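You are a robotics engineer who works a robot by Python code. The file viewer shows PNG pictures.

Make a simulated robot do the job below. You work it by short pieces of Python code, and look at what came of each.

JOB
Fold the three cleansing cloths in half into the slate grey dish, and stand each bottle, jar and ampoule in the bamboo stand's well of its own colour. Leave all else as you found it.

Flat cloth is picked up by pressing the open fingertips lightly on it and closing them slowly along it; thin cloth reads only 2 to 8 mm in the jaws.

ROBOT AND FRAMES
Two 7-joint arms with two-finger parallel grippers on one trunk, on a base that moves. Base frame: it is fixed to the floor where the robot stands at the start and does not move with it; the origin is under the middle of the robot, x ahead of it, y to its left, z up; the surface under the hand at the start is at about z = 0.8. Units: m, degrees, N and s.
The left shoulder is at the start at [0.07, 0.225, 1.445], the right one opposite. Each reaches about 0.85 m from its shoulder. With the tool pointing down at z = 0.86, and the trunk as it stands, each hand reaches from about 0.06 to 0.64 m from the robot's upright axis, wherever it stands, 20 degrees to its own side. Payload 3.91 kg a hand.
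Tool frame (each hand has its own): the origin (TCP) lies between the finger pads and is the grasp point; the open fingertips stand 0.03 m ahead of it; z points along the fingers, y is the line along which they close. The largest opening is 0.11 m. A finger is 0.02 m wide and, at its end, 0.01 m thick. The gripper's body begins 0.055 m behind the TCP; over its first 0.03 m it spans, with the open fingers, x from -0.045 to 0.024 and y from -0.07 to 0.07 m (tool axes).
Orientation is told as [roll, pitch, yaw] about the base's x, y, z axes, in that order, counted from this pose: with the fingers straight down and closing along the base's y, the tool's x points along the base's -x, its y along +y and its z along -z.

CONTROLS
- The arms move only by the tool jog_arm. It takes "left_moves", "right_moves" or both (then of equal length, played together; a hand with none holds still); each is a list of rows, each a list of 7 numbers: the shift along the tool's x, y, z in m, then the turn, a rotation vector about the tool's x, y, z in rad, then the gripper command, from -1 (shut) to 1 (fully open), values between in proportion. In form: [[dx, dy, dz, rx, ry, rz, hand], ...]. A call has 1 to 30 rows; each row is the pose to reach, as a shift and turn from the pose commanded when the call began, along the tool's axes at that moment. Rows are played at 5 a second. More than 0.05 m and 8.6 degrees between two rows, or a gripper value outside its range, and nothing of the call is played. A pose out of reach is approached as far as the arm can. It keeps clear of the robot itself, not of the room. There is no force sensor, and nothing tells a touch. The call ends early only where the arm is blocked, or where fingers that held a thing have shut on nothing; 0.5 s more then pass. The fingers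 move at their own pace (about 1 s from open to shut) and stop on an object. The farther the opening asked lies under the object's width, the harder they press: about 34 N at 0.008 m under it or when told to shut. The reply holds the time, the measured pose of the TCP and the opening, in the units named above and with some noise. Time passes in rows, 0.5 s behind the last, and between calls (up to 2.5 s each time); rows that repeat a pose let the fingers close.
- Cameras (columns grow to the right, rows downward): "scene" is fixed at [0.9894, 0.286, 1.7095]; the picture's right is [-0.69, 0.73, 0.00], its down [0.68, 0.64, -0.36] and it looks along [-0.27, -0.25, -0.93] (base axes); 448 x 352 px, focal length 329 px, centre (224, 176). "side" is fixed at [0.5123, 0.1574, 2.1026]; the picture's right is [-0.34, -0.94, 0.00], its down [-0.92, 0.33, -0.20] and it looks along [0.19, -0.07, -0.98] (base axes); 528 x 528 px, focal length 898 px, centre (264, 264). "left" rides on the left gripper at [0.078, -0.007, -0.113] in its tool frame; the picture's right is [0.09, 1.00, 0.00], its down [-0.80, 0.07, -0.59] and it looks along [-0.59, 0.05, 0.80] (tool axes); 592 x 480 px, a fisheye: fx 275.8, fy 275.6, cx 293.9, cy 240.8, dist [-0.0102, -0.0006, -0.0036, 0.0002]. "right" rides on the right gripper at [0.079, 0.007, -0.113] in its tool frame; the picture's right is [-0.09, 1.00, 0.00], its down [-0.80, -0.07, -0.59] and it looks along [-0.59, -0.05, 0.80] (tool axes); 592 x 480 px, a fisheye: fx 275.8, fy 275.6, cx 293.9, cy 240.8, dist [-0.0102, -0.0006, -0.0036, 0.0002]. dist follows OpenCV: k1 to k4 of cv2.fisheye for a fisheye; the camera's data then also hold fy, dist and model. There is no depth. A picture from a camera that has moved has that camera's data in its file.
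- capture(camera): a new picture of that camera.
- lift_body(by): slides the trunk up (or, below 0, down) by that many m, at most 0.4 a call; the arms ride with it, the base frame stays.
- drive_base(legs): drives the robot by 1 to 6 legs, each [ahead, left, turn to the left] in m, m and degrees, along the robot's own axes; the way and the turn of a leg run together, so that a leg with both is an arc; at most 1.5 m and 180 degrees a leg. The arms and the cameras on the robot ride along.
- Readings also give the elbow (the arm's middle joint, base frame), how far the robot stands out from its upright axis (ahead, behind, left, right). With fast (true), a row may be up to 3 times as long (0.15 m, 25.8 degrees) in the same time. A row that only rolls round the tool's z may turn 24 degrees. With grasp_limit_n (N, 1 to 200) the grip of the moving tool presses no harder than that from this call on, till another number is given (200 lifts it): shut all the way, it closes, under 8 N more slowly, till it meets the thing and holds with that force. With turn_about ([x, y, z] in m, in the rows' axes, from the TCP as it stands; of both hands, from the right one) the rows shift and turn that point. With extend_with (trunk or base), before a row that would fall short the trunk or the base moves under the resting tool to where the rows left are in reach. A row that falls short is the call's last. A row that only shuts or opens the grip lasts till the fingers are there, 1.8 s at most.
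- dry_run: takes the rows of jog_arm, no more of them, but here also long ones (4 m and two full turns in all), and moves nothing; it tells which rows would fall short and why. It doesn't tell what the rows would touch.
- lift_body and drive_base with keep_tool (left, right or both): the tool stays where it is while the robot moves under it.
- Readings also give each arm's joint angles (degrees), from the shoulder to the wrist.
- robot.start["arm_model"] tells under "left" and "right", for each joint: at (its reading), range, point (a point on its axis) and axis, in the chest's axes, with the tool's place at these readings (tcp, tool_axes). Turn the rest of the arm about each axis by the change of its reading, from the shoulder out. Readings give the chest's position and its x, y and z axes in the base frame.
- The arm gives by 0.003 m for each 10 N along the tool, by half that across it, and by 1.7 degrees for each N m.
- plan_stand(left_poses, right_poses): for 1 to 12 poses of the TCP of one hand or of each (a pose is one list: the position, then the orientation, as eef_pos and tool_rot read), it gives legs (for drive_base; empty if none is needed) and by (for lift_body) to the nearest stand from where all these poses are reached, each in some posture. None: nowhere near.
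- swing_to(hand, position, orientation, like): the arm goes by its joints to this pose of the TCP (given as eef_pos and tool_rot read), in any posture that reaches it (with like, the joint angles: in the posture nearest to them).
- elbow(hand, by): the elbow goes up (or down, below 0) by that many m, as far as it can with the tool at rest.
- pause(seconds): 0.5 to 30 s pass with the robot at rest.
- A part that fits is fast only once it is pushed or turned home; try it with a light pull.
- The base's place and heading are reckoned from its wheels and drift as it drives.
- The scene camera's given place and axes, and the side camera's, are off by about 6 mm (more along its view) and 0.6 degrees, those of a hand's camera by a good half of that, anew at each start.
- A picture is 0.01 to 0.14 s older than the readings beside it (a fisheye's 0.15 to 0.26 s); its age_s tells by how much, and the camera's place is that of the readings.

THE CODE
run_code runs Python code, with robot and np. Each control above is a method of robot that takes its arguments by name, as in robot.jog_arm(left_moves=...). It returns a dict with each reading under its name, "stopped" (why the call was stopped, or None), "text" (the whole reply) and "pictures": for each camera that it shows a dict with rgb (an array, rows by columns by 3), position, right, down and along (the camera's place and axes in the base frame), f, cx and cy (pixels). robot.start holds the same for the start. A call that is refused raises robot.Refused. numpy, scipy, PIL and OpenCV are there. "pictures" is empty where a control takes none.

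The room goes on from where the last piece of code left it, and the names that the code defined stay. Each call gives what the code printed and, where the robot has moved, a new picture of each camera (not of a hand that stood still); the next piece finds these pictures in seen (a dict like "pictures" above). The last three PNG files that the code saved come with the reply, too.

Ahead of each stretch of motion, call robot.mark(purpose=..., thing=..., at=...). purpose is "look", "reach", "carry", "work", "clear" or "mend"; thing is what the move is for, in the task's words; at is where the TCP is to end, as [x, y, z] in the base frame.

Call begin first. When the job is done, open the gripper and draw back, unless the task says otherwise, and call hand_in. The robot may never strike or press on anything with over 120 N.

Request:
begin()

```text
The code runs in /workdir/runs/start0.
time_s: 0.0
left_eef_pos: [0.4318, 0.1006, 0.9873]
left_tool_rot: [0.0, 0.1, 0.0]
left_grip_width: 0.1099
left_joint angles: [0.6, 1.0, -21.5, 98.3, 8.0, -98.5, 13.6]
left_elbow: [0.092, 0.223, 1.145]
right_eef_pos: [0.4292, -0.1935, 0.9646]
right_tool_rot: [-0.1, 0.1, -0.1]
right_grip_width: 0.1099
right_joint angles: [-4.3, -0.1, -3.8, 99.3, -5.2, -95.0, 9.1]
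right_elbow: [0.067, -0.223, 1.144]
trunk travel left (down, up): [-0.94, 0.0]
robot x, y, heading: [-0.0004, -0.0027, -0.1]
stands out: [0.48, 0.26, 0.28, 0.28]
chest position: [0.004, -0.0004, 1.4448]
chest axes: [[1.0, 0.0, -0.0028], [0.0, 1.0, 0.0003], [0.0028, -0.0003, 1.0]]
at 0 s; pictures: scene, right, left, side
```

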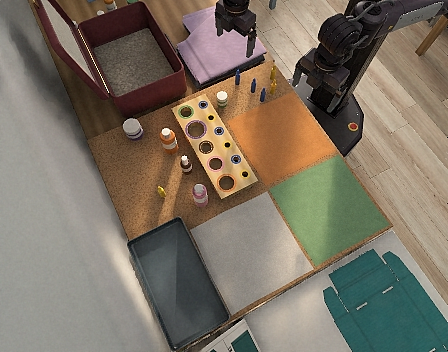

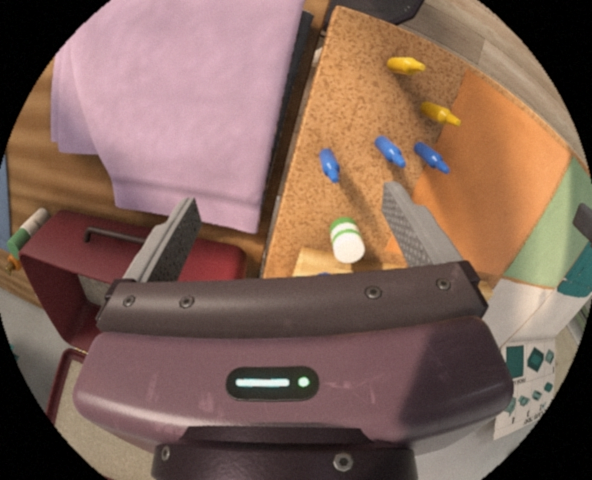

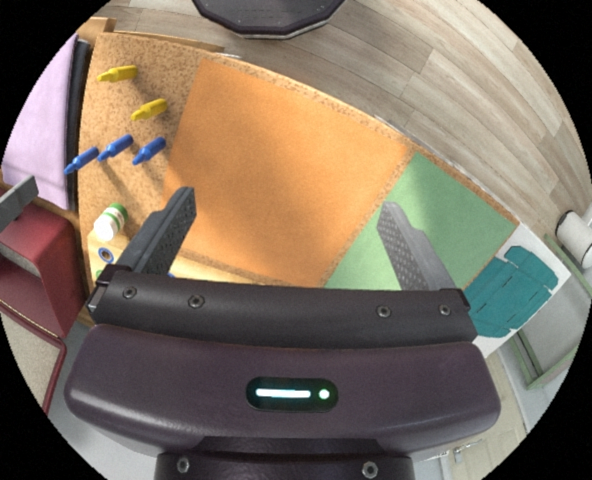

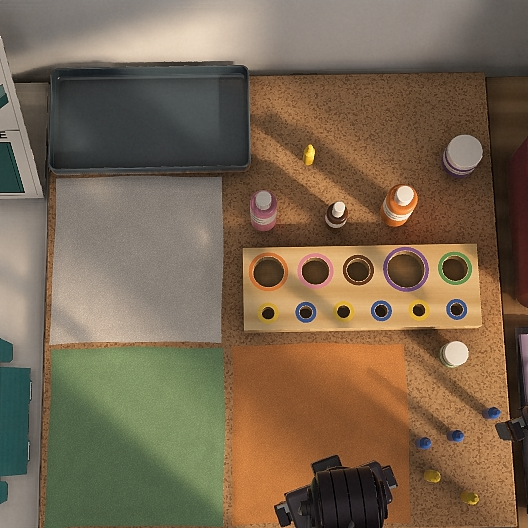

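```python
import cv2, os
from PIL import Image
print(robot.start.keys())
P0 = robot.start['pictures']
for k,v in P0.items():
    print(k, {kk:(vv if kk!='rgb' else vv.shape) for kk,vv in v.items()})
def save(name, rgb, s=1, box=None):
    im = rgb
    if box is not None:
        x0,y0,x1,y1 = box
        im = im[y0:y1, x0:x1]
    im = cv2.resize(im, None, fx=s, fy=s, interpolation=cv2.INTER_CUBIC)
    Image.fromarray(im).save(name)
save('side0.png', P0['side']['rgb'], 2.5)
save('scene0.png', P0['scene']['rgb'], 3)
print(robot.start['arm_model'])
print(os.getcwd())
```

```text
dict_keys(['stopped', 'text', 'time_s', 'left_eef_pos', 'left_tool_rot', 'left_grip_width', 'left_joint angles', 'left_elbow', 'right_eef_pos', 'right_tool_rot', 'right_grip_width', 'right_joint angles', 'right_elbow', 'trunk travel left (down, up)', 'robot x, y, heading', 'stands out', 'chest position', 'chest axes', 'pictures', 'arm_model'])
scene {'position': array([0.9894, 0.286 , 1.7095]), 'right': array([-0.6856,  0.728 ,  0.    ]), 'down': array([ 0.6779,  0.6384, -0.3646]), 'along': array([-0.2654, -0.25  , -0.9312]), 'f': 328.9, 'cx': 224.0, 'cy': 176.0, 'age_s': 0.065, 'rgb': (352, 448, 3)}
right {'position': array([ 0.3511, -0.1857,  1.0768]), 'right': array([ 9.080e-02,  9.958e-01, -4.000e-04]), 'down': array([ 0.8016, -0.0729,  0.5933]), 'along': array([ 0.5909, -0.0541, -0.8049]), 'f': 275.8, 'cx': 293.9, 'cy': 240.8, 'fy': 275.6, 'dist': array([-0.0102, -0.0006, -0.0036,  0.0002]), 'model': 'fisheye', 'age_s': 0.185, 'rgb': (480, 592, 3)}
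left {'position': array([0.354 , 0.0932, 1.0994]), 'right': array([-0.0874,  0.9962,  0.0013]), 'down': array([0.8017, 0.0696, 0.5936]), 'along': array([ 0.5913,  0.053 , -0.8048]), 'f': 275.8, 'cx': 293.9, 'cy': 240.8, 'fy': 275.6, 'dist': array([-0.0102, -0.0006, -0.0036,  0.0002]), 'model': 'fisheye', 'age_s': 0.177, 'rgb': (480, 592, 3)}
side {'position': array([0.5123, 0.1574, 2.1026]), 'right': array([-0.3351, -0.9422,  0.    ]), 'down': array([-0.9233,  0.3284, -0.1993]), 'along': array([ 0.1878, -0.0668, -0.9799]), 'f': 897.6, 'cx': 264.0, 'cy': 264.0, 'age_s': 0.056, 'rgb': (528, 528, 3)}
{'left': {'at': [0.64, 1.05, -21.52, 98.3, 8.01, -98.51, 13.61], 'range': [[-66.0, 170.0], [-23.0, 147.0], [-147.0, 147.0], [2.0, 144.0], [-84.0, 84.0], [-115.0, 115.0], [-172.0, 172.0]], 'point': [[0.066, 0.1554, 0.0003], [0.066, 0.2254, 0.0003], [0.0672, 0.227, -0.0897], [0.0887, 0.2235, -0.2995], [0.3535, 0.1186, -0.2764], [0.4255, 0.1012, -0.265], [0.4258, 0.1011, -0.32]], 'axis': [[0.0, -1.0, 0.0003], [0.9999, 0.0, 0.0139], [-0.0139, -0.0181, 0.9997], [-0.3666, -0.9301, -0.0219], [-0.148, 0.0351, 0.9884], [-0.235, -0.972, -0.0007], [-0.0041, 0.0003, 1.0]], 'slides': [False, False, False, False, False, False, False], 'tcp': [0.4263, 0.1011, -0.455], 'tool_axes': [[-1.0, -0.0002, -0.0041], [-0.0002, 1.0, -0.0003], [0.0041, -0.0003, -1.0]]}, 'right': {'at': [-4.29, -0.08, -3.77, 99.32, -5.19, -95.01, 9.05], 'range': [[-66.0, 170.0], [-23.0, 147.0], [-147.0, 147.0], [2.0, 144.0], [-84.0, 84.0], [-115.0, 115.0], [-172.0, 172.0]], 'point': [[0.066, -0.1546, 0.0004], [0.066, -0.2246, 0.0004], [0.0595, -0.2245, -0.0893], [0.0643, -0.223, -0.3002], [0.3493, -0.2043, -0.2943], [0.4231, -0.1927, -0.2875], [0.4233, -0.1928, -0.3425]], 'axis': [[0.0, -1.0, 0.0003], [-0.9974, 0.0, 0.072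], [-0.072, 0.0011, -0.9974], [0.0655, -0.9978, -0.0059], [0.09, 0.0118, -0.9959], [0.1552, -0.9879, 0.0024], [0.0038, -0.0018, -1.0]], 'slides': [False, False, False, False, False, False, False], 'tcp': [0.4238, -0.193, -0.4775], 'tool_axes': [[-1.0, 0.0022, -0.0038], [0.0022, 1.0, -0.0018], [0.0038, -0.0018, -1.0]]}}
/workdir/runs/start0
at 0 s; pictures: side0.png, scene0.png
```

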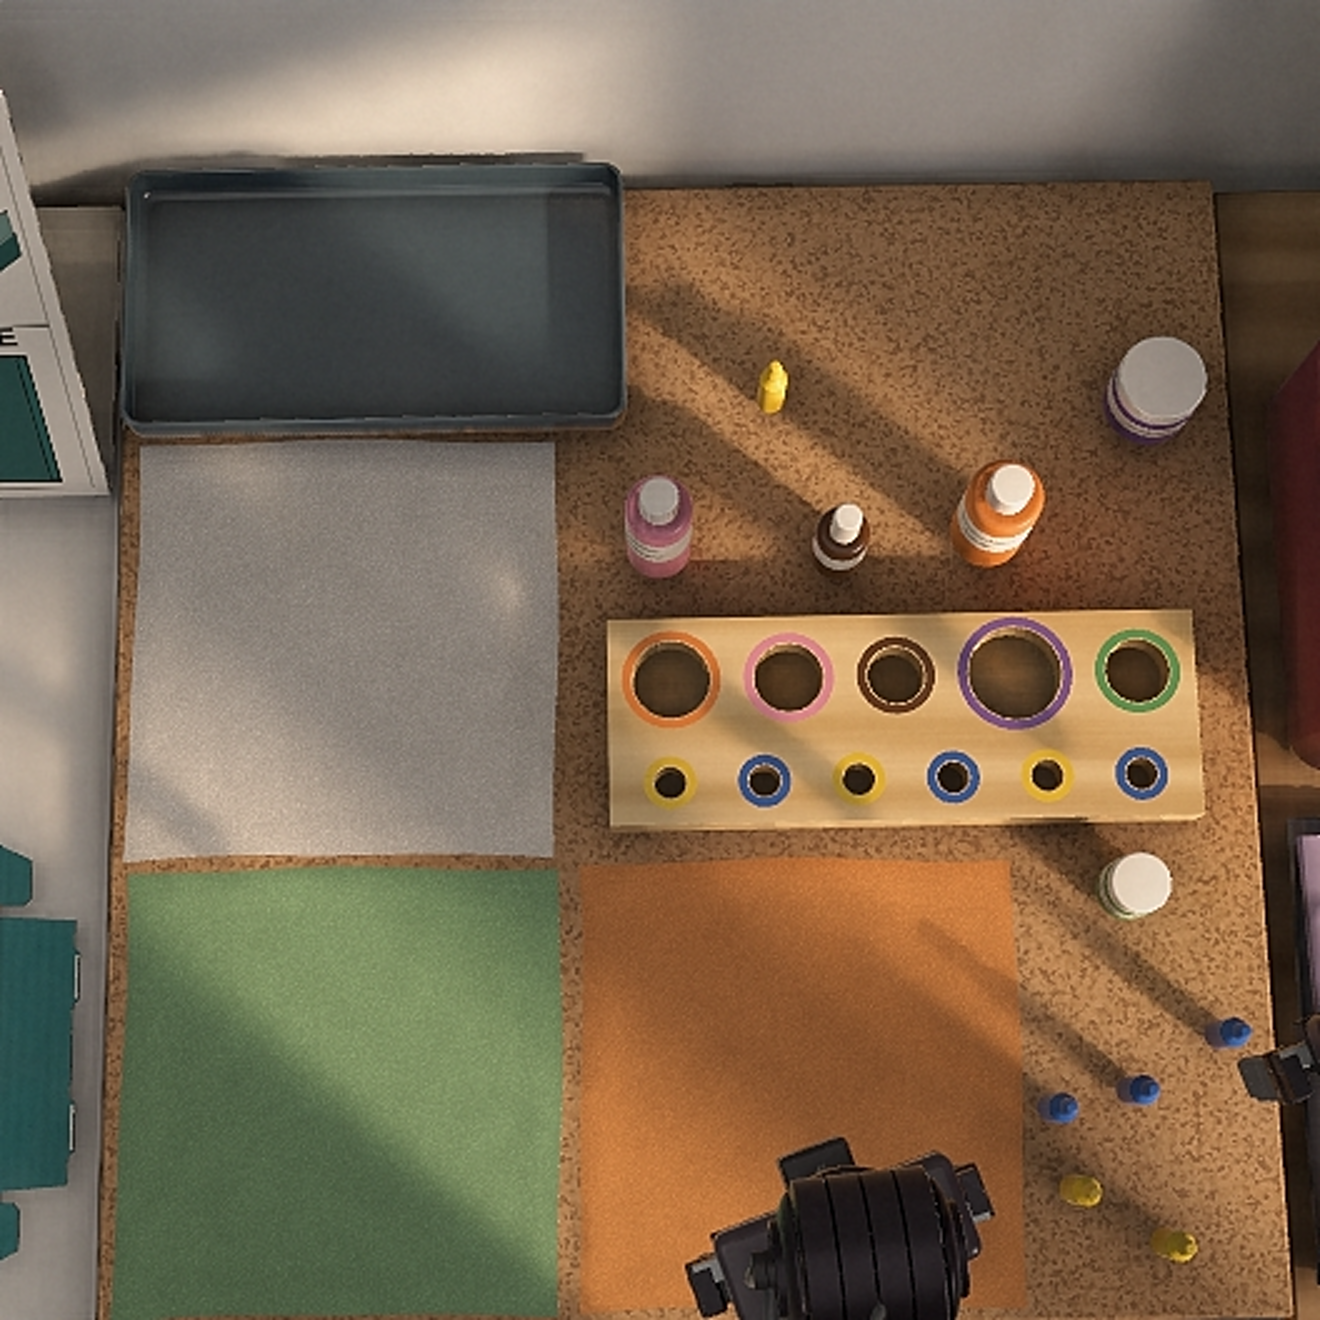

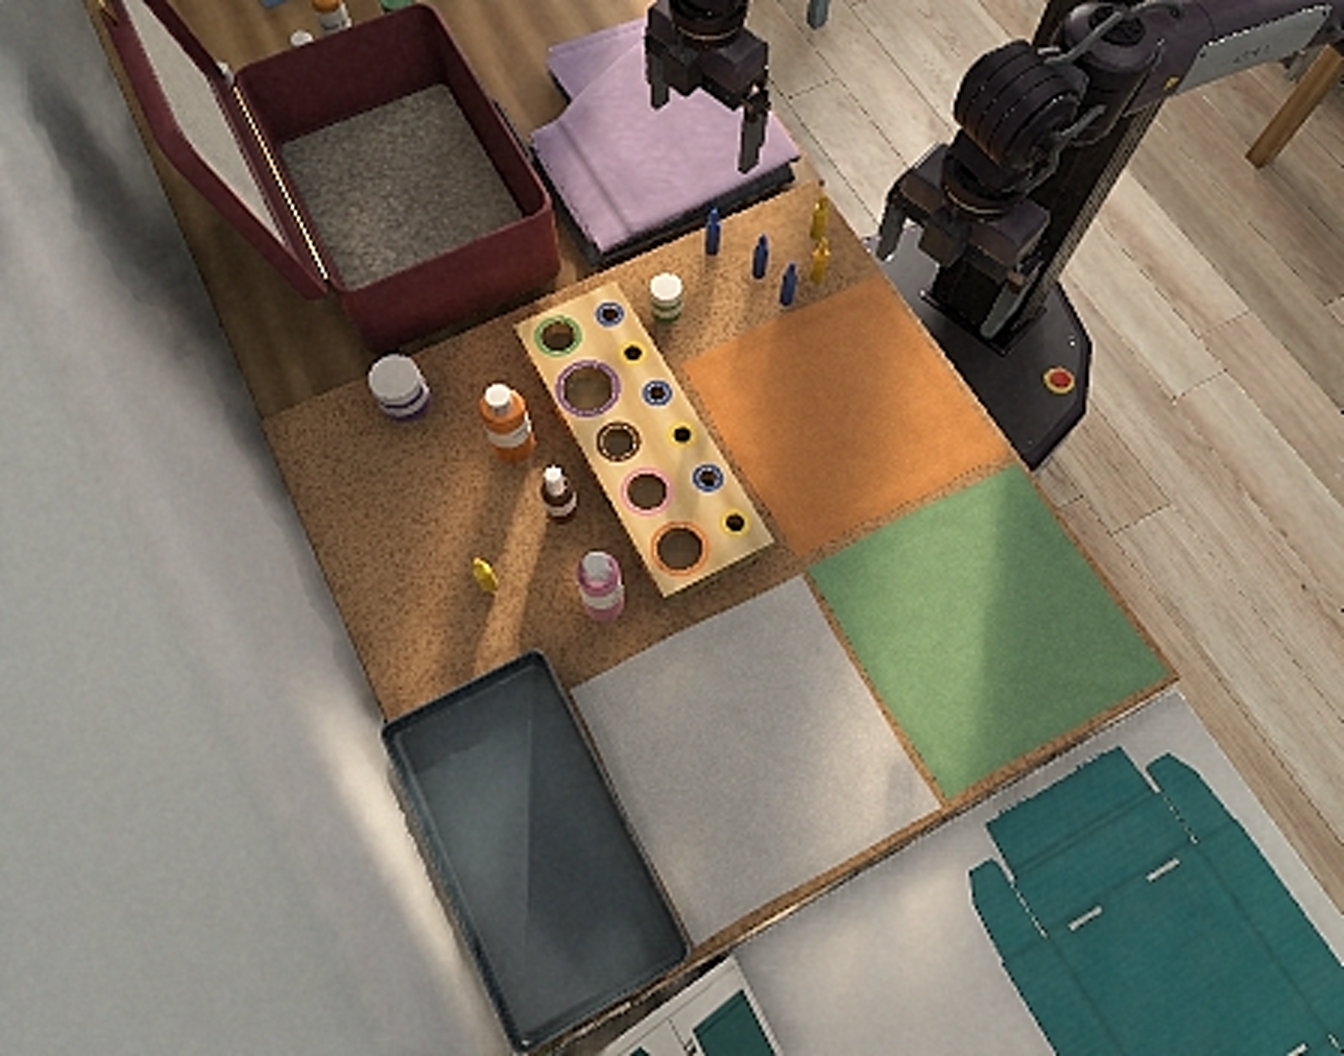

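```python
from scipy.spatial.transform import Rotation as Rot
np.set_printoptions(precision=4, suppress=True, linewidth=160)
def grab(cam, n=6):
    ims=[]; 
    for i in range(n):
        r = robot.capture(camera=cam)
        p = r['pictures'][cam]
        ims.append(p['rgb'].astype(np.float32))
    p = dict(p); p['rgb'] = np.clip(np.mean(ims,0)+0.5,0,255).astype(np.uint8)
    return p
r = robot.capture(camera='side'); print(r['text']); print(r.keys())
A = {c:grab(c,8) for c in ['side','scene','left','right']}
for c in A: print(c, A[c]['position'], A[c]['along'])
print(np.std(r['pictures']['side']['rgb'].astype(float)-A['side']['rgb']))
save('a.png', A['side']['rgb'], 5, (230,120,500,345))
save('b.png', A['right']['rgb'], 4, (240,0,540,300))
save('c.png', A['left']['rgb'], 4, (40,20,340,320))
```

```text
taken
dict_keys(['stopped', 'text', 'taken', 'pictures'])
side [0.5123 0.1574 2.1026] [ 0.1878 -0.0668 -0.9799]
scene [0.9894 0.286  1.7095] [-0.2654 -0.25   -0.9312]
left [0.354  0.0932 1.0994] [ 0.5913  0.053  -0.8048]
right [ 0.3511 -0.1857  1.0768] [ 0.5909 -0.0541 -0.8049]
1.272663256610409
at 0 s; pictures: a.png, b.png, c.png
```

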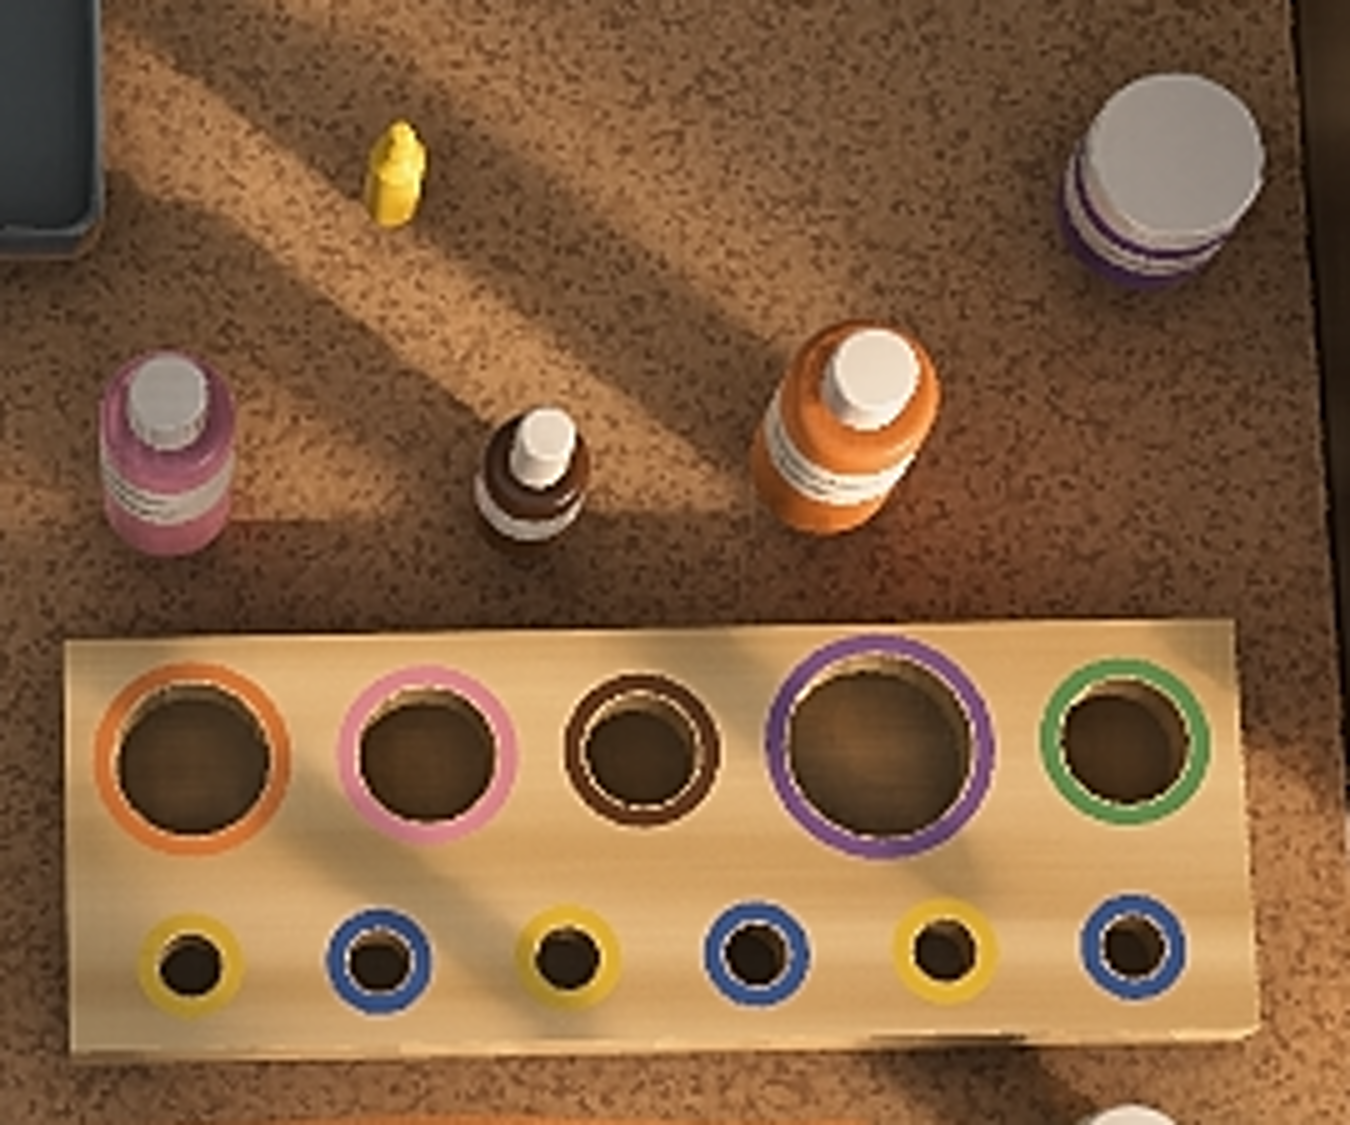

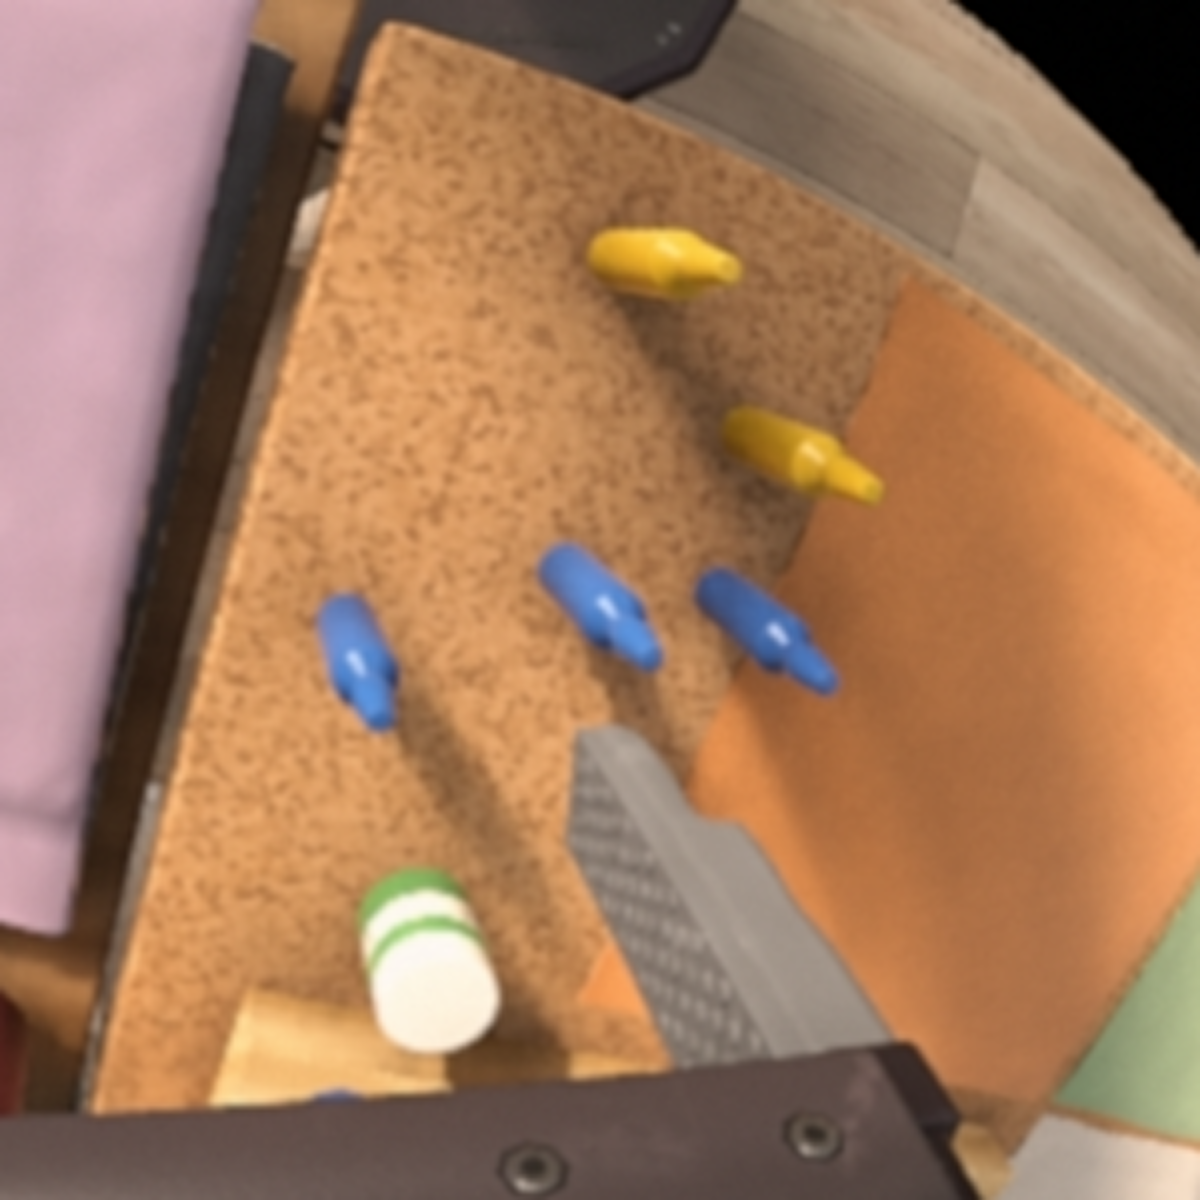

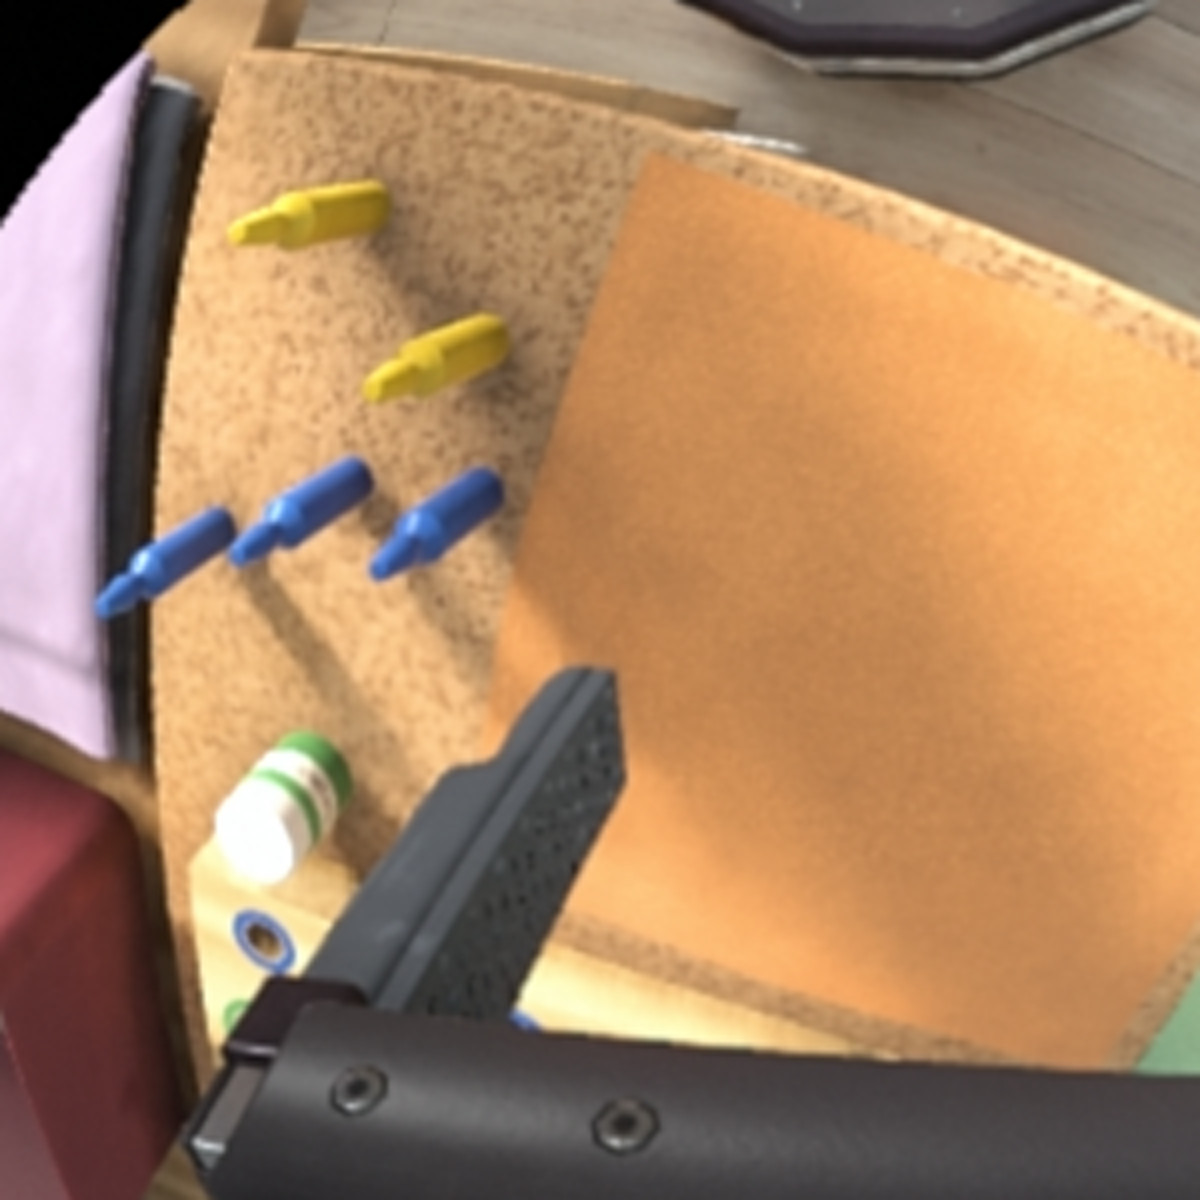

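```python
def zoom(name, rgb, box, s, grid=10, gamma=1.0, pts=None):
    x0,y0,x1,y1 = box
    im = rgb[y0:y1, x0:x1]
    if gamma!=1: im = (255*(im/255.)**gamma).astype(np.uint8)
    im = cv2.resize(im, None, fx=s, fy=s, interpolation=cv2.INTER_CUBIC)
    im = np.ascontiguousarray(im)
    if grid:
        for x in range((x0//grid+1)*grid, x1, grid):
            X=int(round((x-x0)*s)); cv2.line(im,(X,0),(X,8),(255,255,255),1); cv2.putText(im,str(x),(X-12,20),cv2.FONT_HERSHEY_SIMPLEX,0.38,(0,255,255),1)
        for y in range((y0//grid+1)*grid, y1, grid):
            Y=int(round((y-y0)*s)); cv2.line(im,(0,Y),(8,Y),(255,255,255),1); cv2.putText(im,str(y),(10,Y+4),cv2.FONT_HERSHEY_SIMPLEX,0.38,(0,255,255),1)
    if pts is not None:
        for q in pts:
            cv2.circle(im,(int(round((q[0]-x0)*s*16-8)),int(round((q[1]-y0)*s*16-8))),24,(255,0,0),-1,cv2.LINE_AA,4)
    if name: Image.fromarray(im).save(name)
    return im
zoom('a.png', A['side']['rgb'], (400,320,528,528), 6, gamma=0.8)
zoom('b.png', A['scene']['rgb'], (110,80,270,215), 8, gamma=0.8)
zoom('c.png', A['scene']['rgb'], (200,0,360,130), 8, gamma=0.7)
```

```text
at 0 s; pictures: a.png, b.png, c.png
```

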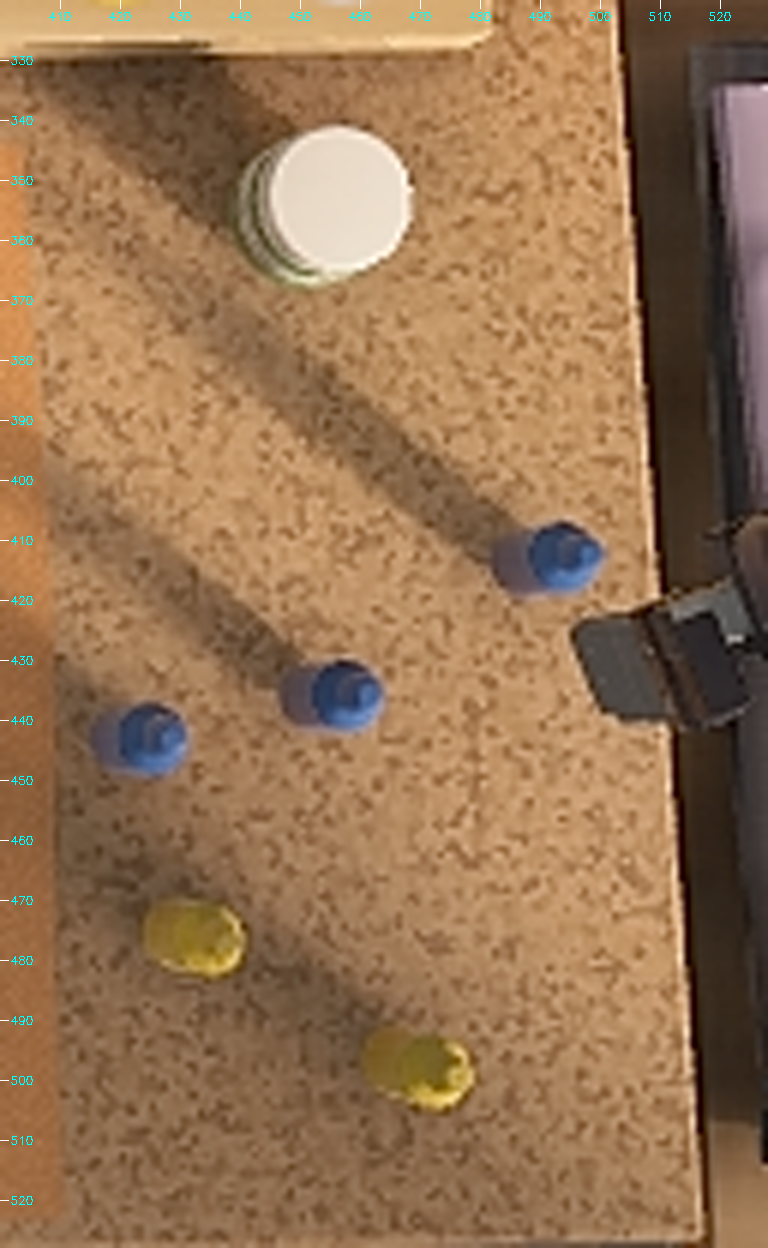

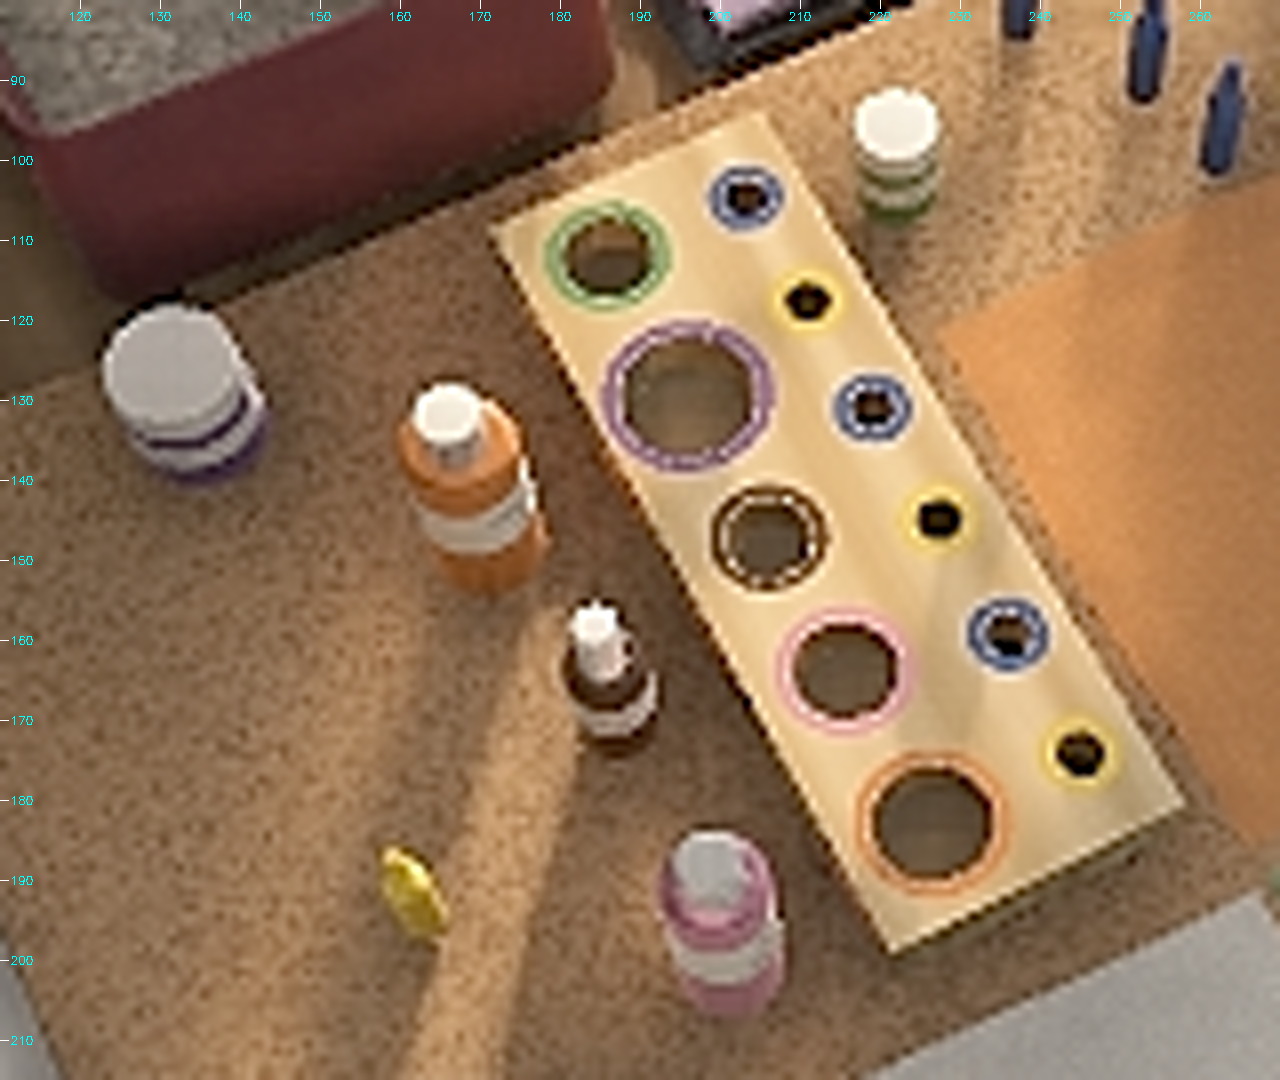

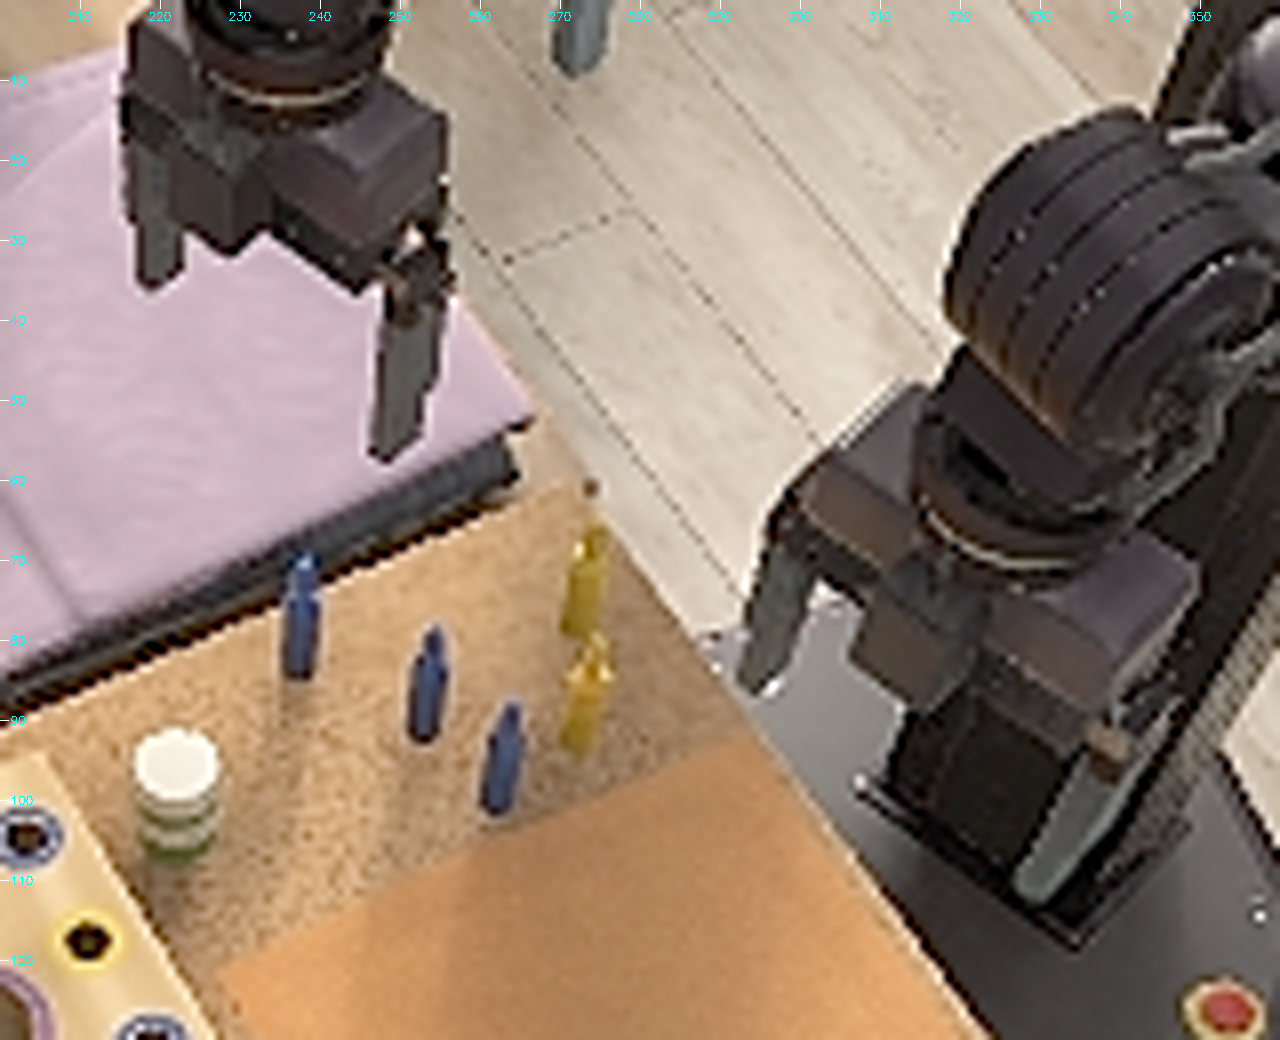

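```python
def camR(p):
    R = np.stack([p['right'],p['down'],p['along']],1)
    U,_,Vt = np.linalg.svd(R); return U@Vt
class Cam:
    def __init__(s,p,R=None,t=None):
        s.p=p; s.R = camR(p) if R is None else R; s.t = np.array(p['position'],float) if t is None else t
        s.fish = p.get('model')=='fisheye'; s.fx=p['f']; s.fy=p.get('fy',p['f'])
        s.cx=p['cx']+(0.5 if s.fish else 0); s.cy=p['cy']+(0.5 if s.fish else 0); s.rgb=p['rgb']
        s.k=p.get('dist',np.zeros(4))
    def proj(s,X):   # continuous coordinates: pixel i covers i..i+1
        X=np.asarray(X,float); c=(X-s.t)@s.R
        if not s.fish:
            return np.stack([s.cx+s.fx*c[...,0]/c[...,2], s.cy+s.fy*c[...,1]/c[...,2]],-1)
        r=np.hypot(c[...,0],c[...,1])+1e-12; th=np.arctan2(r,c[...,2]); k=s.k
        td=th*(1+k[0]*th**2+k[1]*th**4+k[2]*th**6+k[3]*th**8)
        return np.stack([s.cx+s.fx*td*c[...,0]/r, s.cy+s.fy*td*c[...,1]/r],-1)
    def ray(s,q):
        q=np.asarray(q,float); a=(q[...,0]-s.cx)/s.fx; b=(q[...,1]-s.cy)/s.fy
        if not s.fish: d=np.stack([a,b,np.ones_like(a)],-1)
        else:
            td=np.hypot(a,b)+1e-12; th=td.copy(); k=s.k
            for i in range(8): th=td/(1+k[0]*th**2+k[1]*th**4+k[2]*th**6+k[3]*th**8)
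            d=np.stack([np.sin(th)*a/td,np.sin(th)*b/td,np.cos(th)],-1)
        d=d@s.R.T; return d/np.linalg.norm(d,axis=-1,keepdims=True)
    def onz(s,q,z):
        d=s.ray(q); return s.t+d*((z-s.t[2])/d[...,2])[...,None]
TH=np.radians(-19.6)
def setTH(th):
    global TH,RT
    TH=th; RT=Rot.from_euler('z',TH).as_matrix()
setTH(TH)
def T2B(p): return np.asarray(p,float)@RT.T
def B2T(p): return np.asarray(p,float)@RT
def ortho(cam,z,u0,u1,v0,v1,res=0.001,img=None):
    us=np.arange(u1-res/2,u0,-res); vs=np.arange(v1-res/2,v0,-res)
    U,V=np.meshgrid(us,vs,indexing='ij'); X=T2B(np.stack([U,V,np.full_like(U,z)],-1))
    q=(cam.proj(X)-0.5).astype(np.float32)
    return cv2.remap(cam.rgb if img is None else img,q[...,0],q[...,1],cv2.INTER_CUBIC)
def ogrid(im,u0,u1,v0,v1,res,step=0.05):
    im=np.ascontiguousarray(im.copy())
    for u in np.arange(np.ceil(u0/step)*step,u1,step):
        y=int(round((u1-u)/res)); cv2.line(im,(0,y),(10,y),(0,255,255),1); cv2.putText(im,'%.2f'%u,(12,y+4),0,0.38,(0,255,255),1)
    for v in np.arange(np.ceil(v0/step)*step,v1,step):
        x=int(round((v1-v)/res)); cv2.line(im,(x,0),(x,10),(0,255,255),1); cv2.putText(im,'%.2f'%v,(x-14,22),0,0.38,(0,255,255),1)
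    for u in np.arange(np.ceil(u0/step)*step,u1,step):
        for v in np.arange(np.ceil(v0/step)*step,v1,step):
            y=int(round((u1-u)/res)); x=int(round((v1-v)/res)); cv2.circle(im,(x,y),1,(0,255,255),-1)
    return im
C0={c:Cam(A[c]) for c in A}
bx=(0.28,1.04,-0.1,0.7)
Image.fromarray(ogrid(ortho(C0['side'],0.8,*bx,0.0007),*bx,0.0007)).save('a.png')
Image.fromarray(ogrid(ortho(C0['scene'],0.8,*bx,0.0007),*bx,0.0007)).save('b.png')
zoom('c.png', A['scene']['rgb'], (280,0,448,170), 7, gamma=0.55)
```

```text
at 0 s; pictures: a.png, b.png, c.png
```

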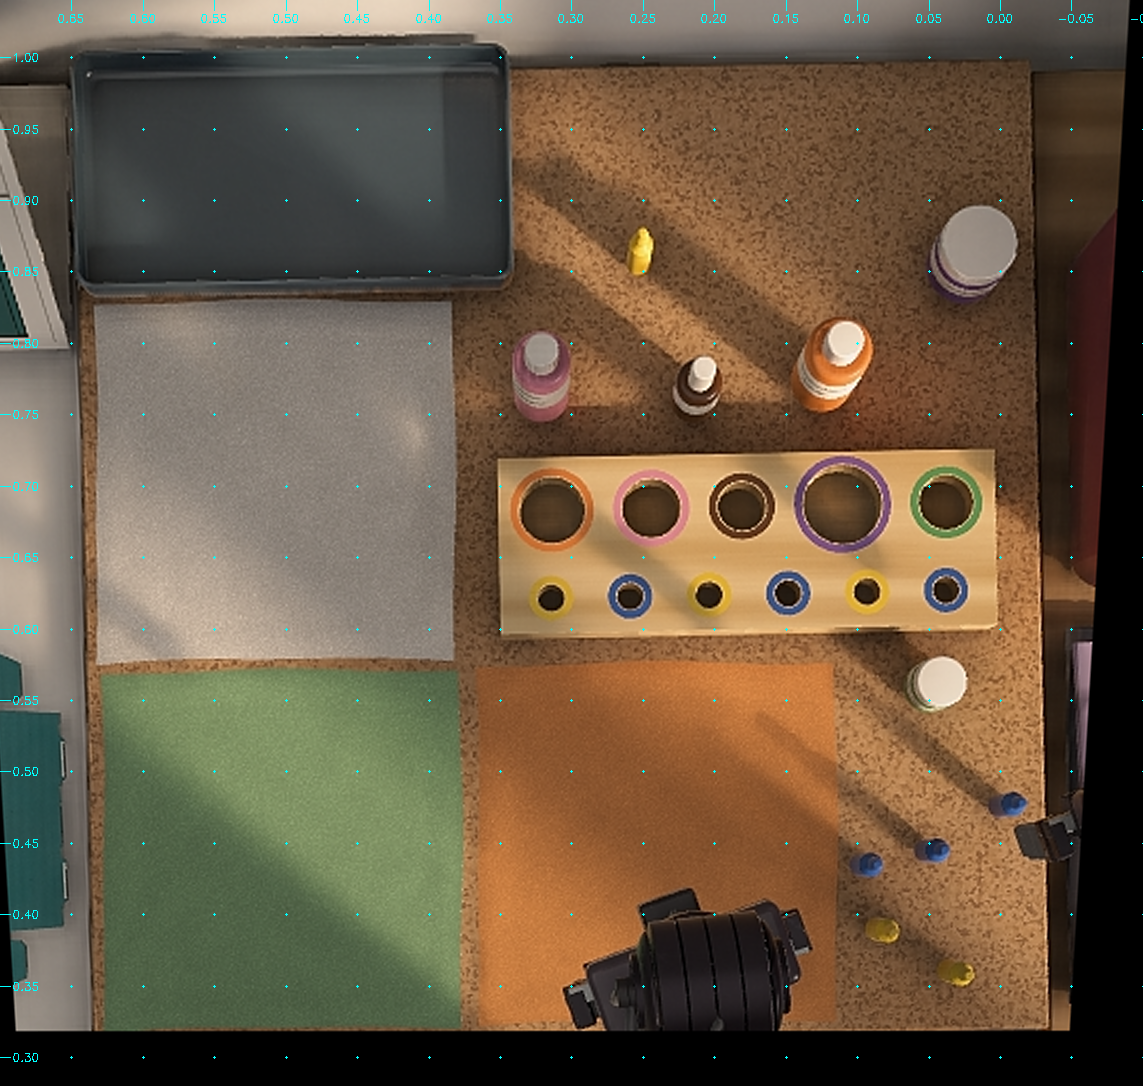

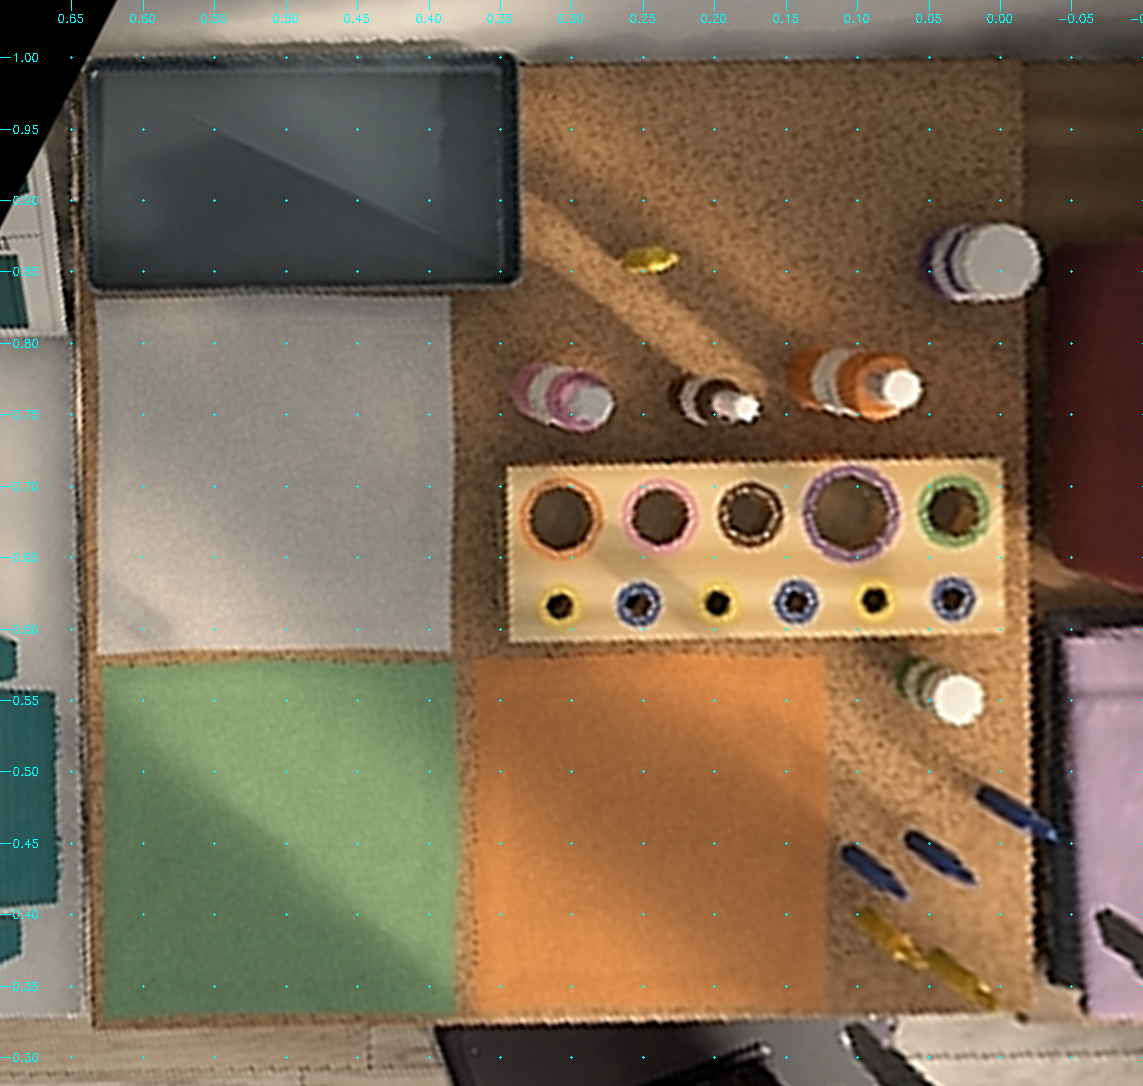

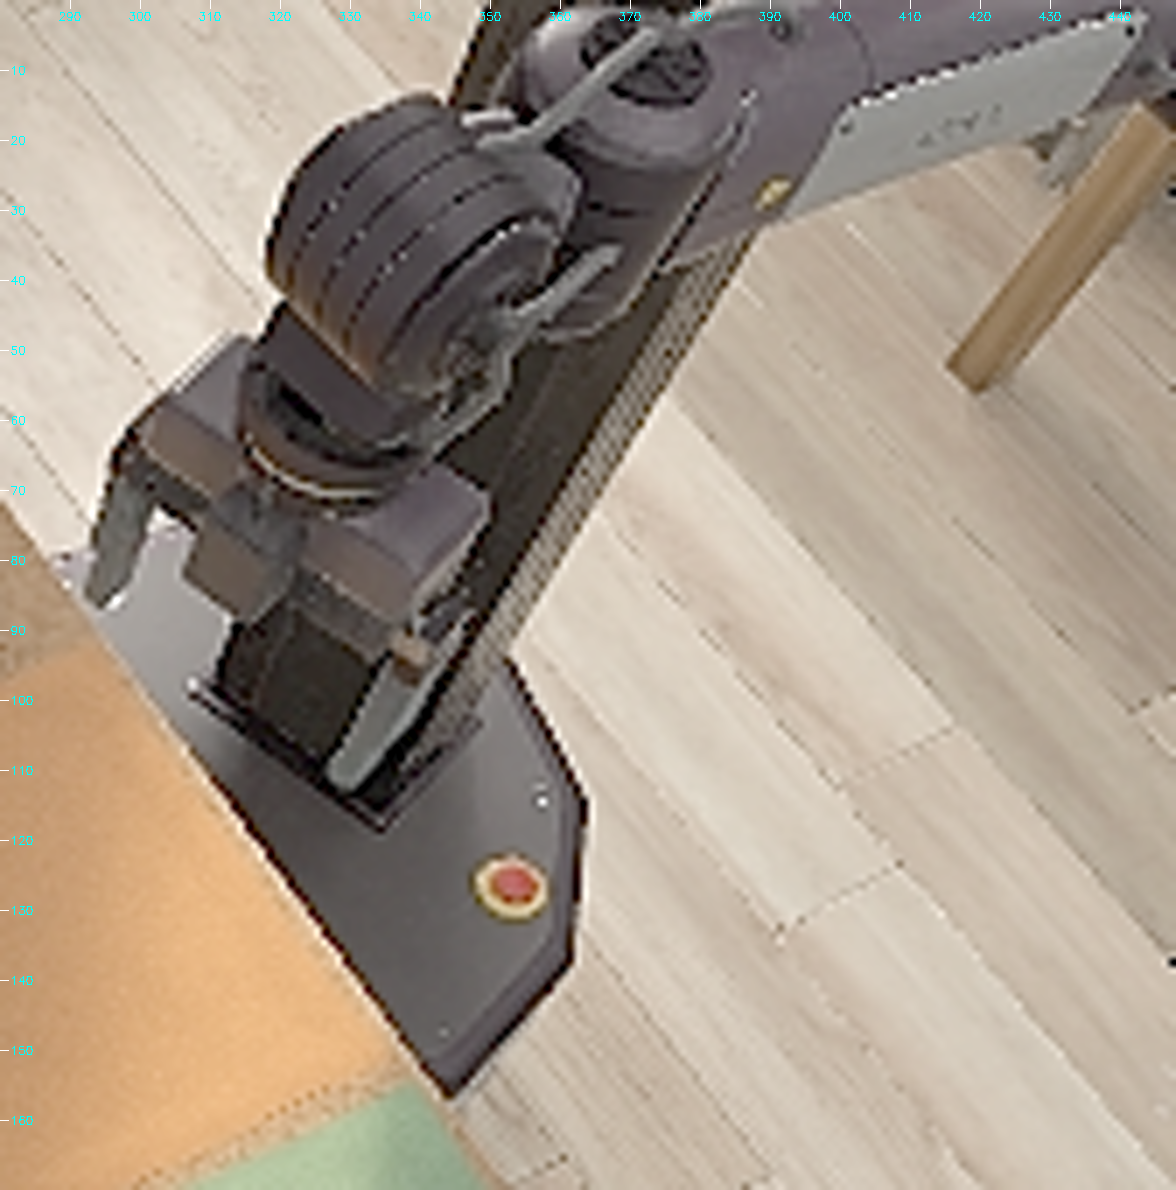

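```python
bx=(0.28,0.66,-0.1,0.7)
ims=[ogrid(ortho(C0[c],0.8,*bx,0.0008),*bx,0.0008) for c in ['left','right','side']]
Image.fromarray(np.vstack(ims)).save('a.png')
zoom('b.png', A['side']['rgb'], (30,50,270,200), 5.5, gamma=0.6)
zoom('c.png', A['scene']['rgb'], (115,200,250,352), 8, gamma=0.6)
```

```text
at 0 s; pictures: a.png, b.png, c.png
```

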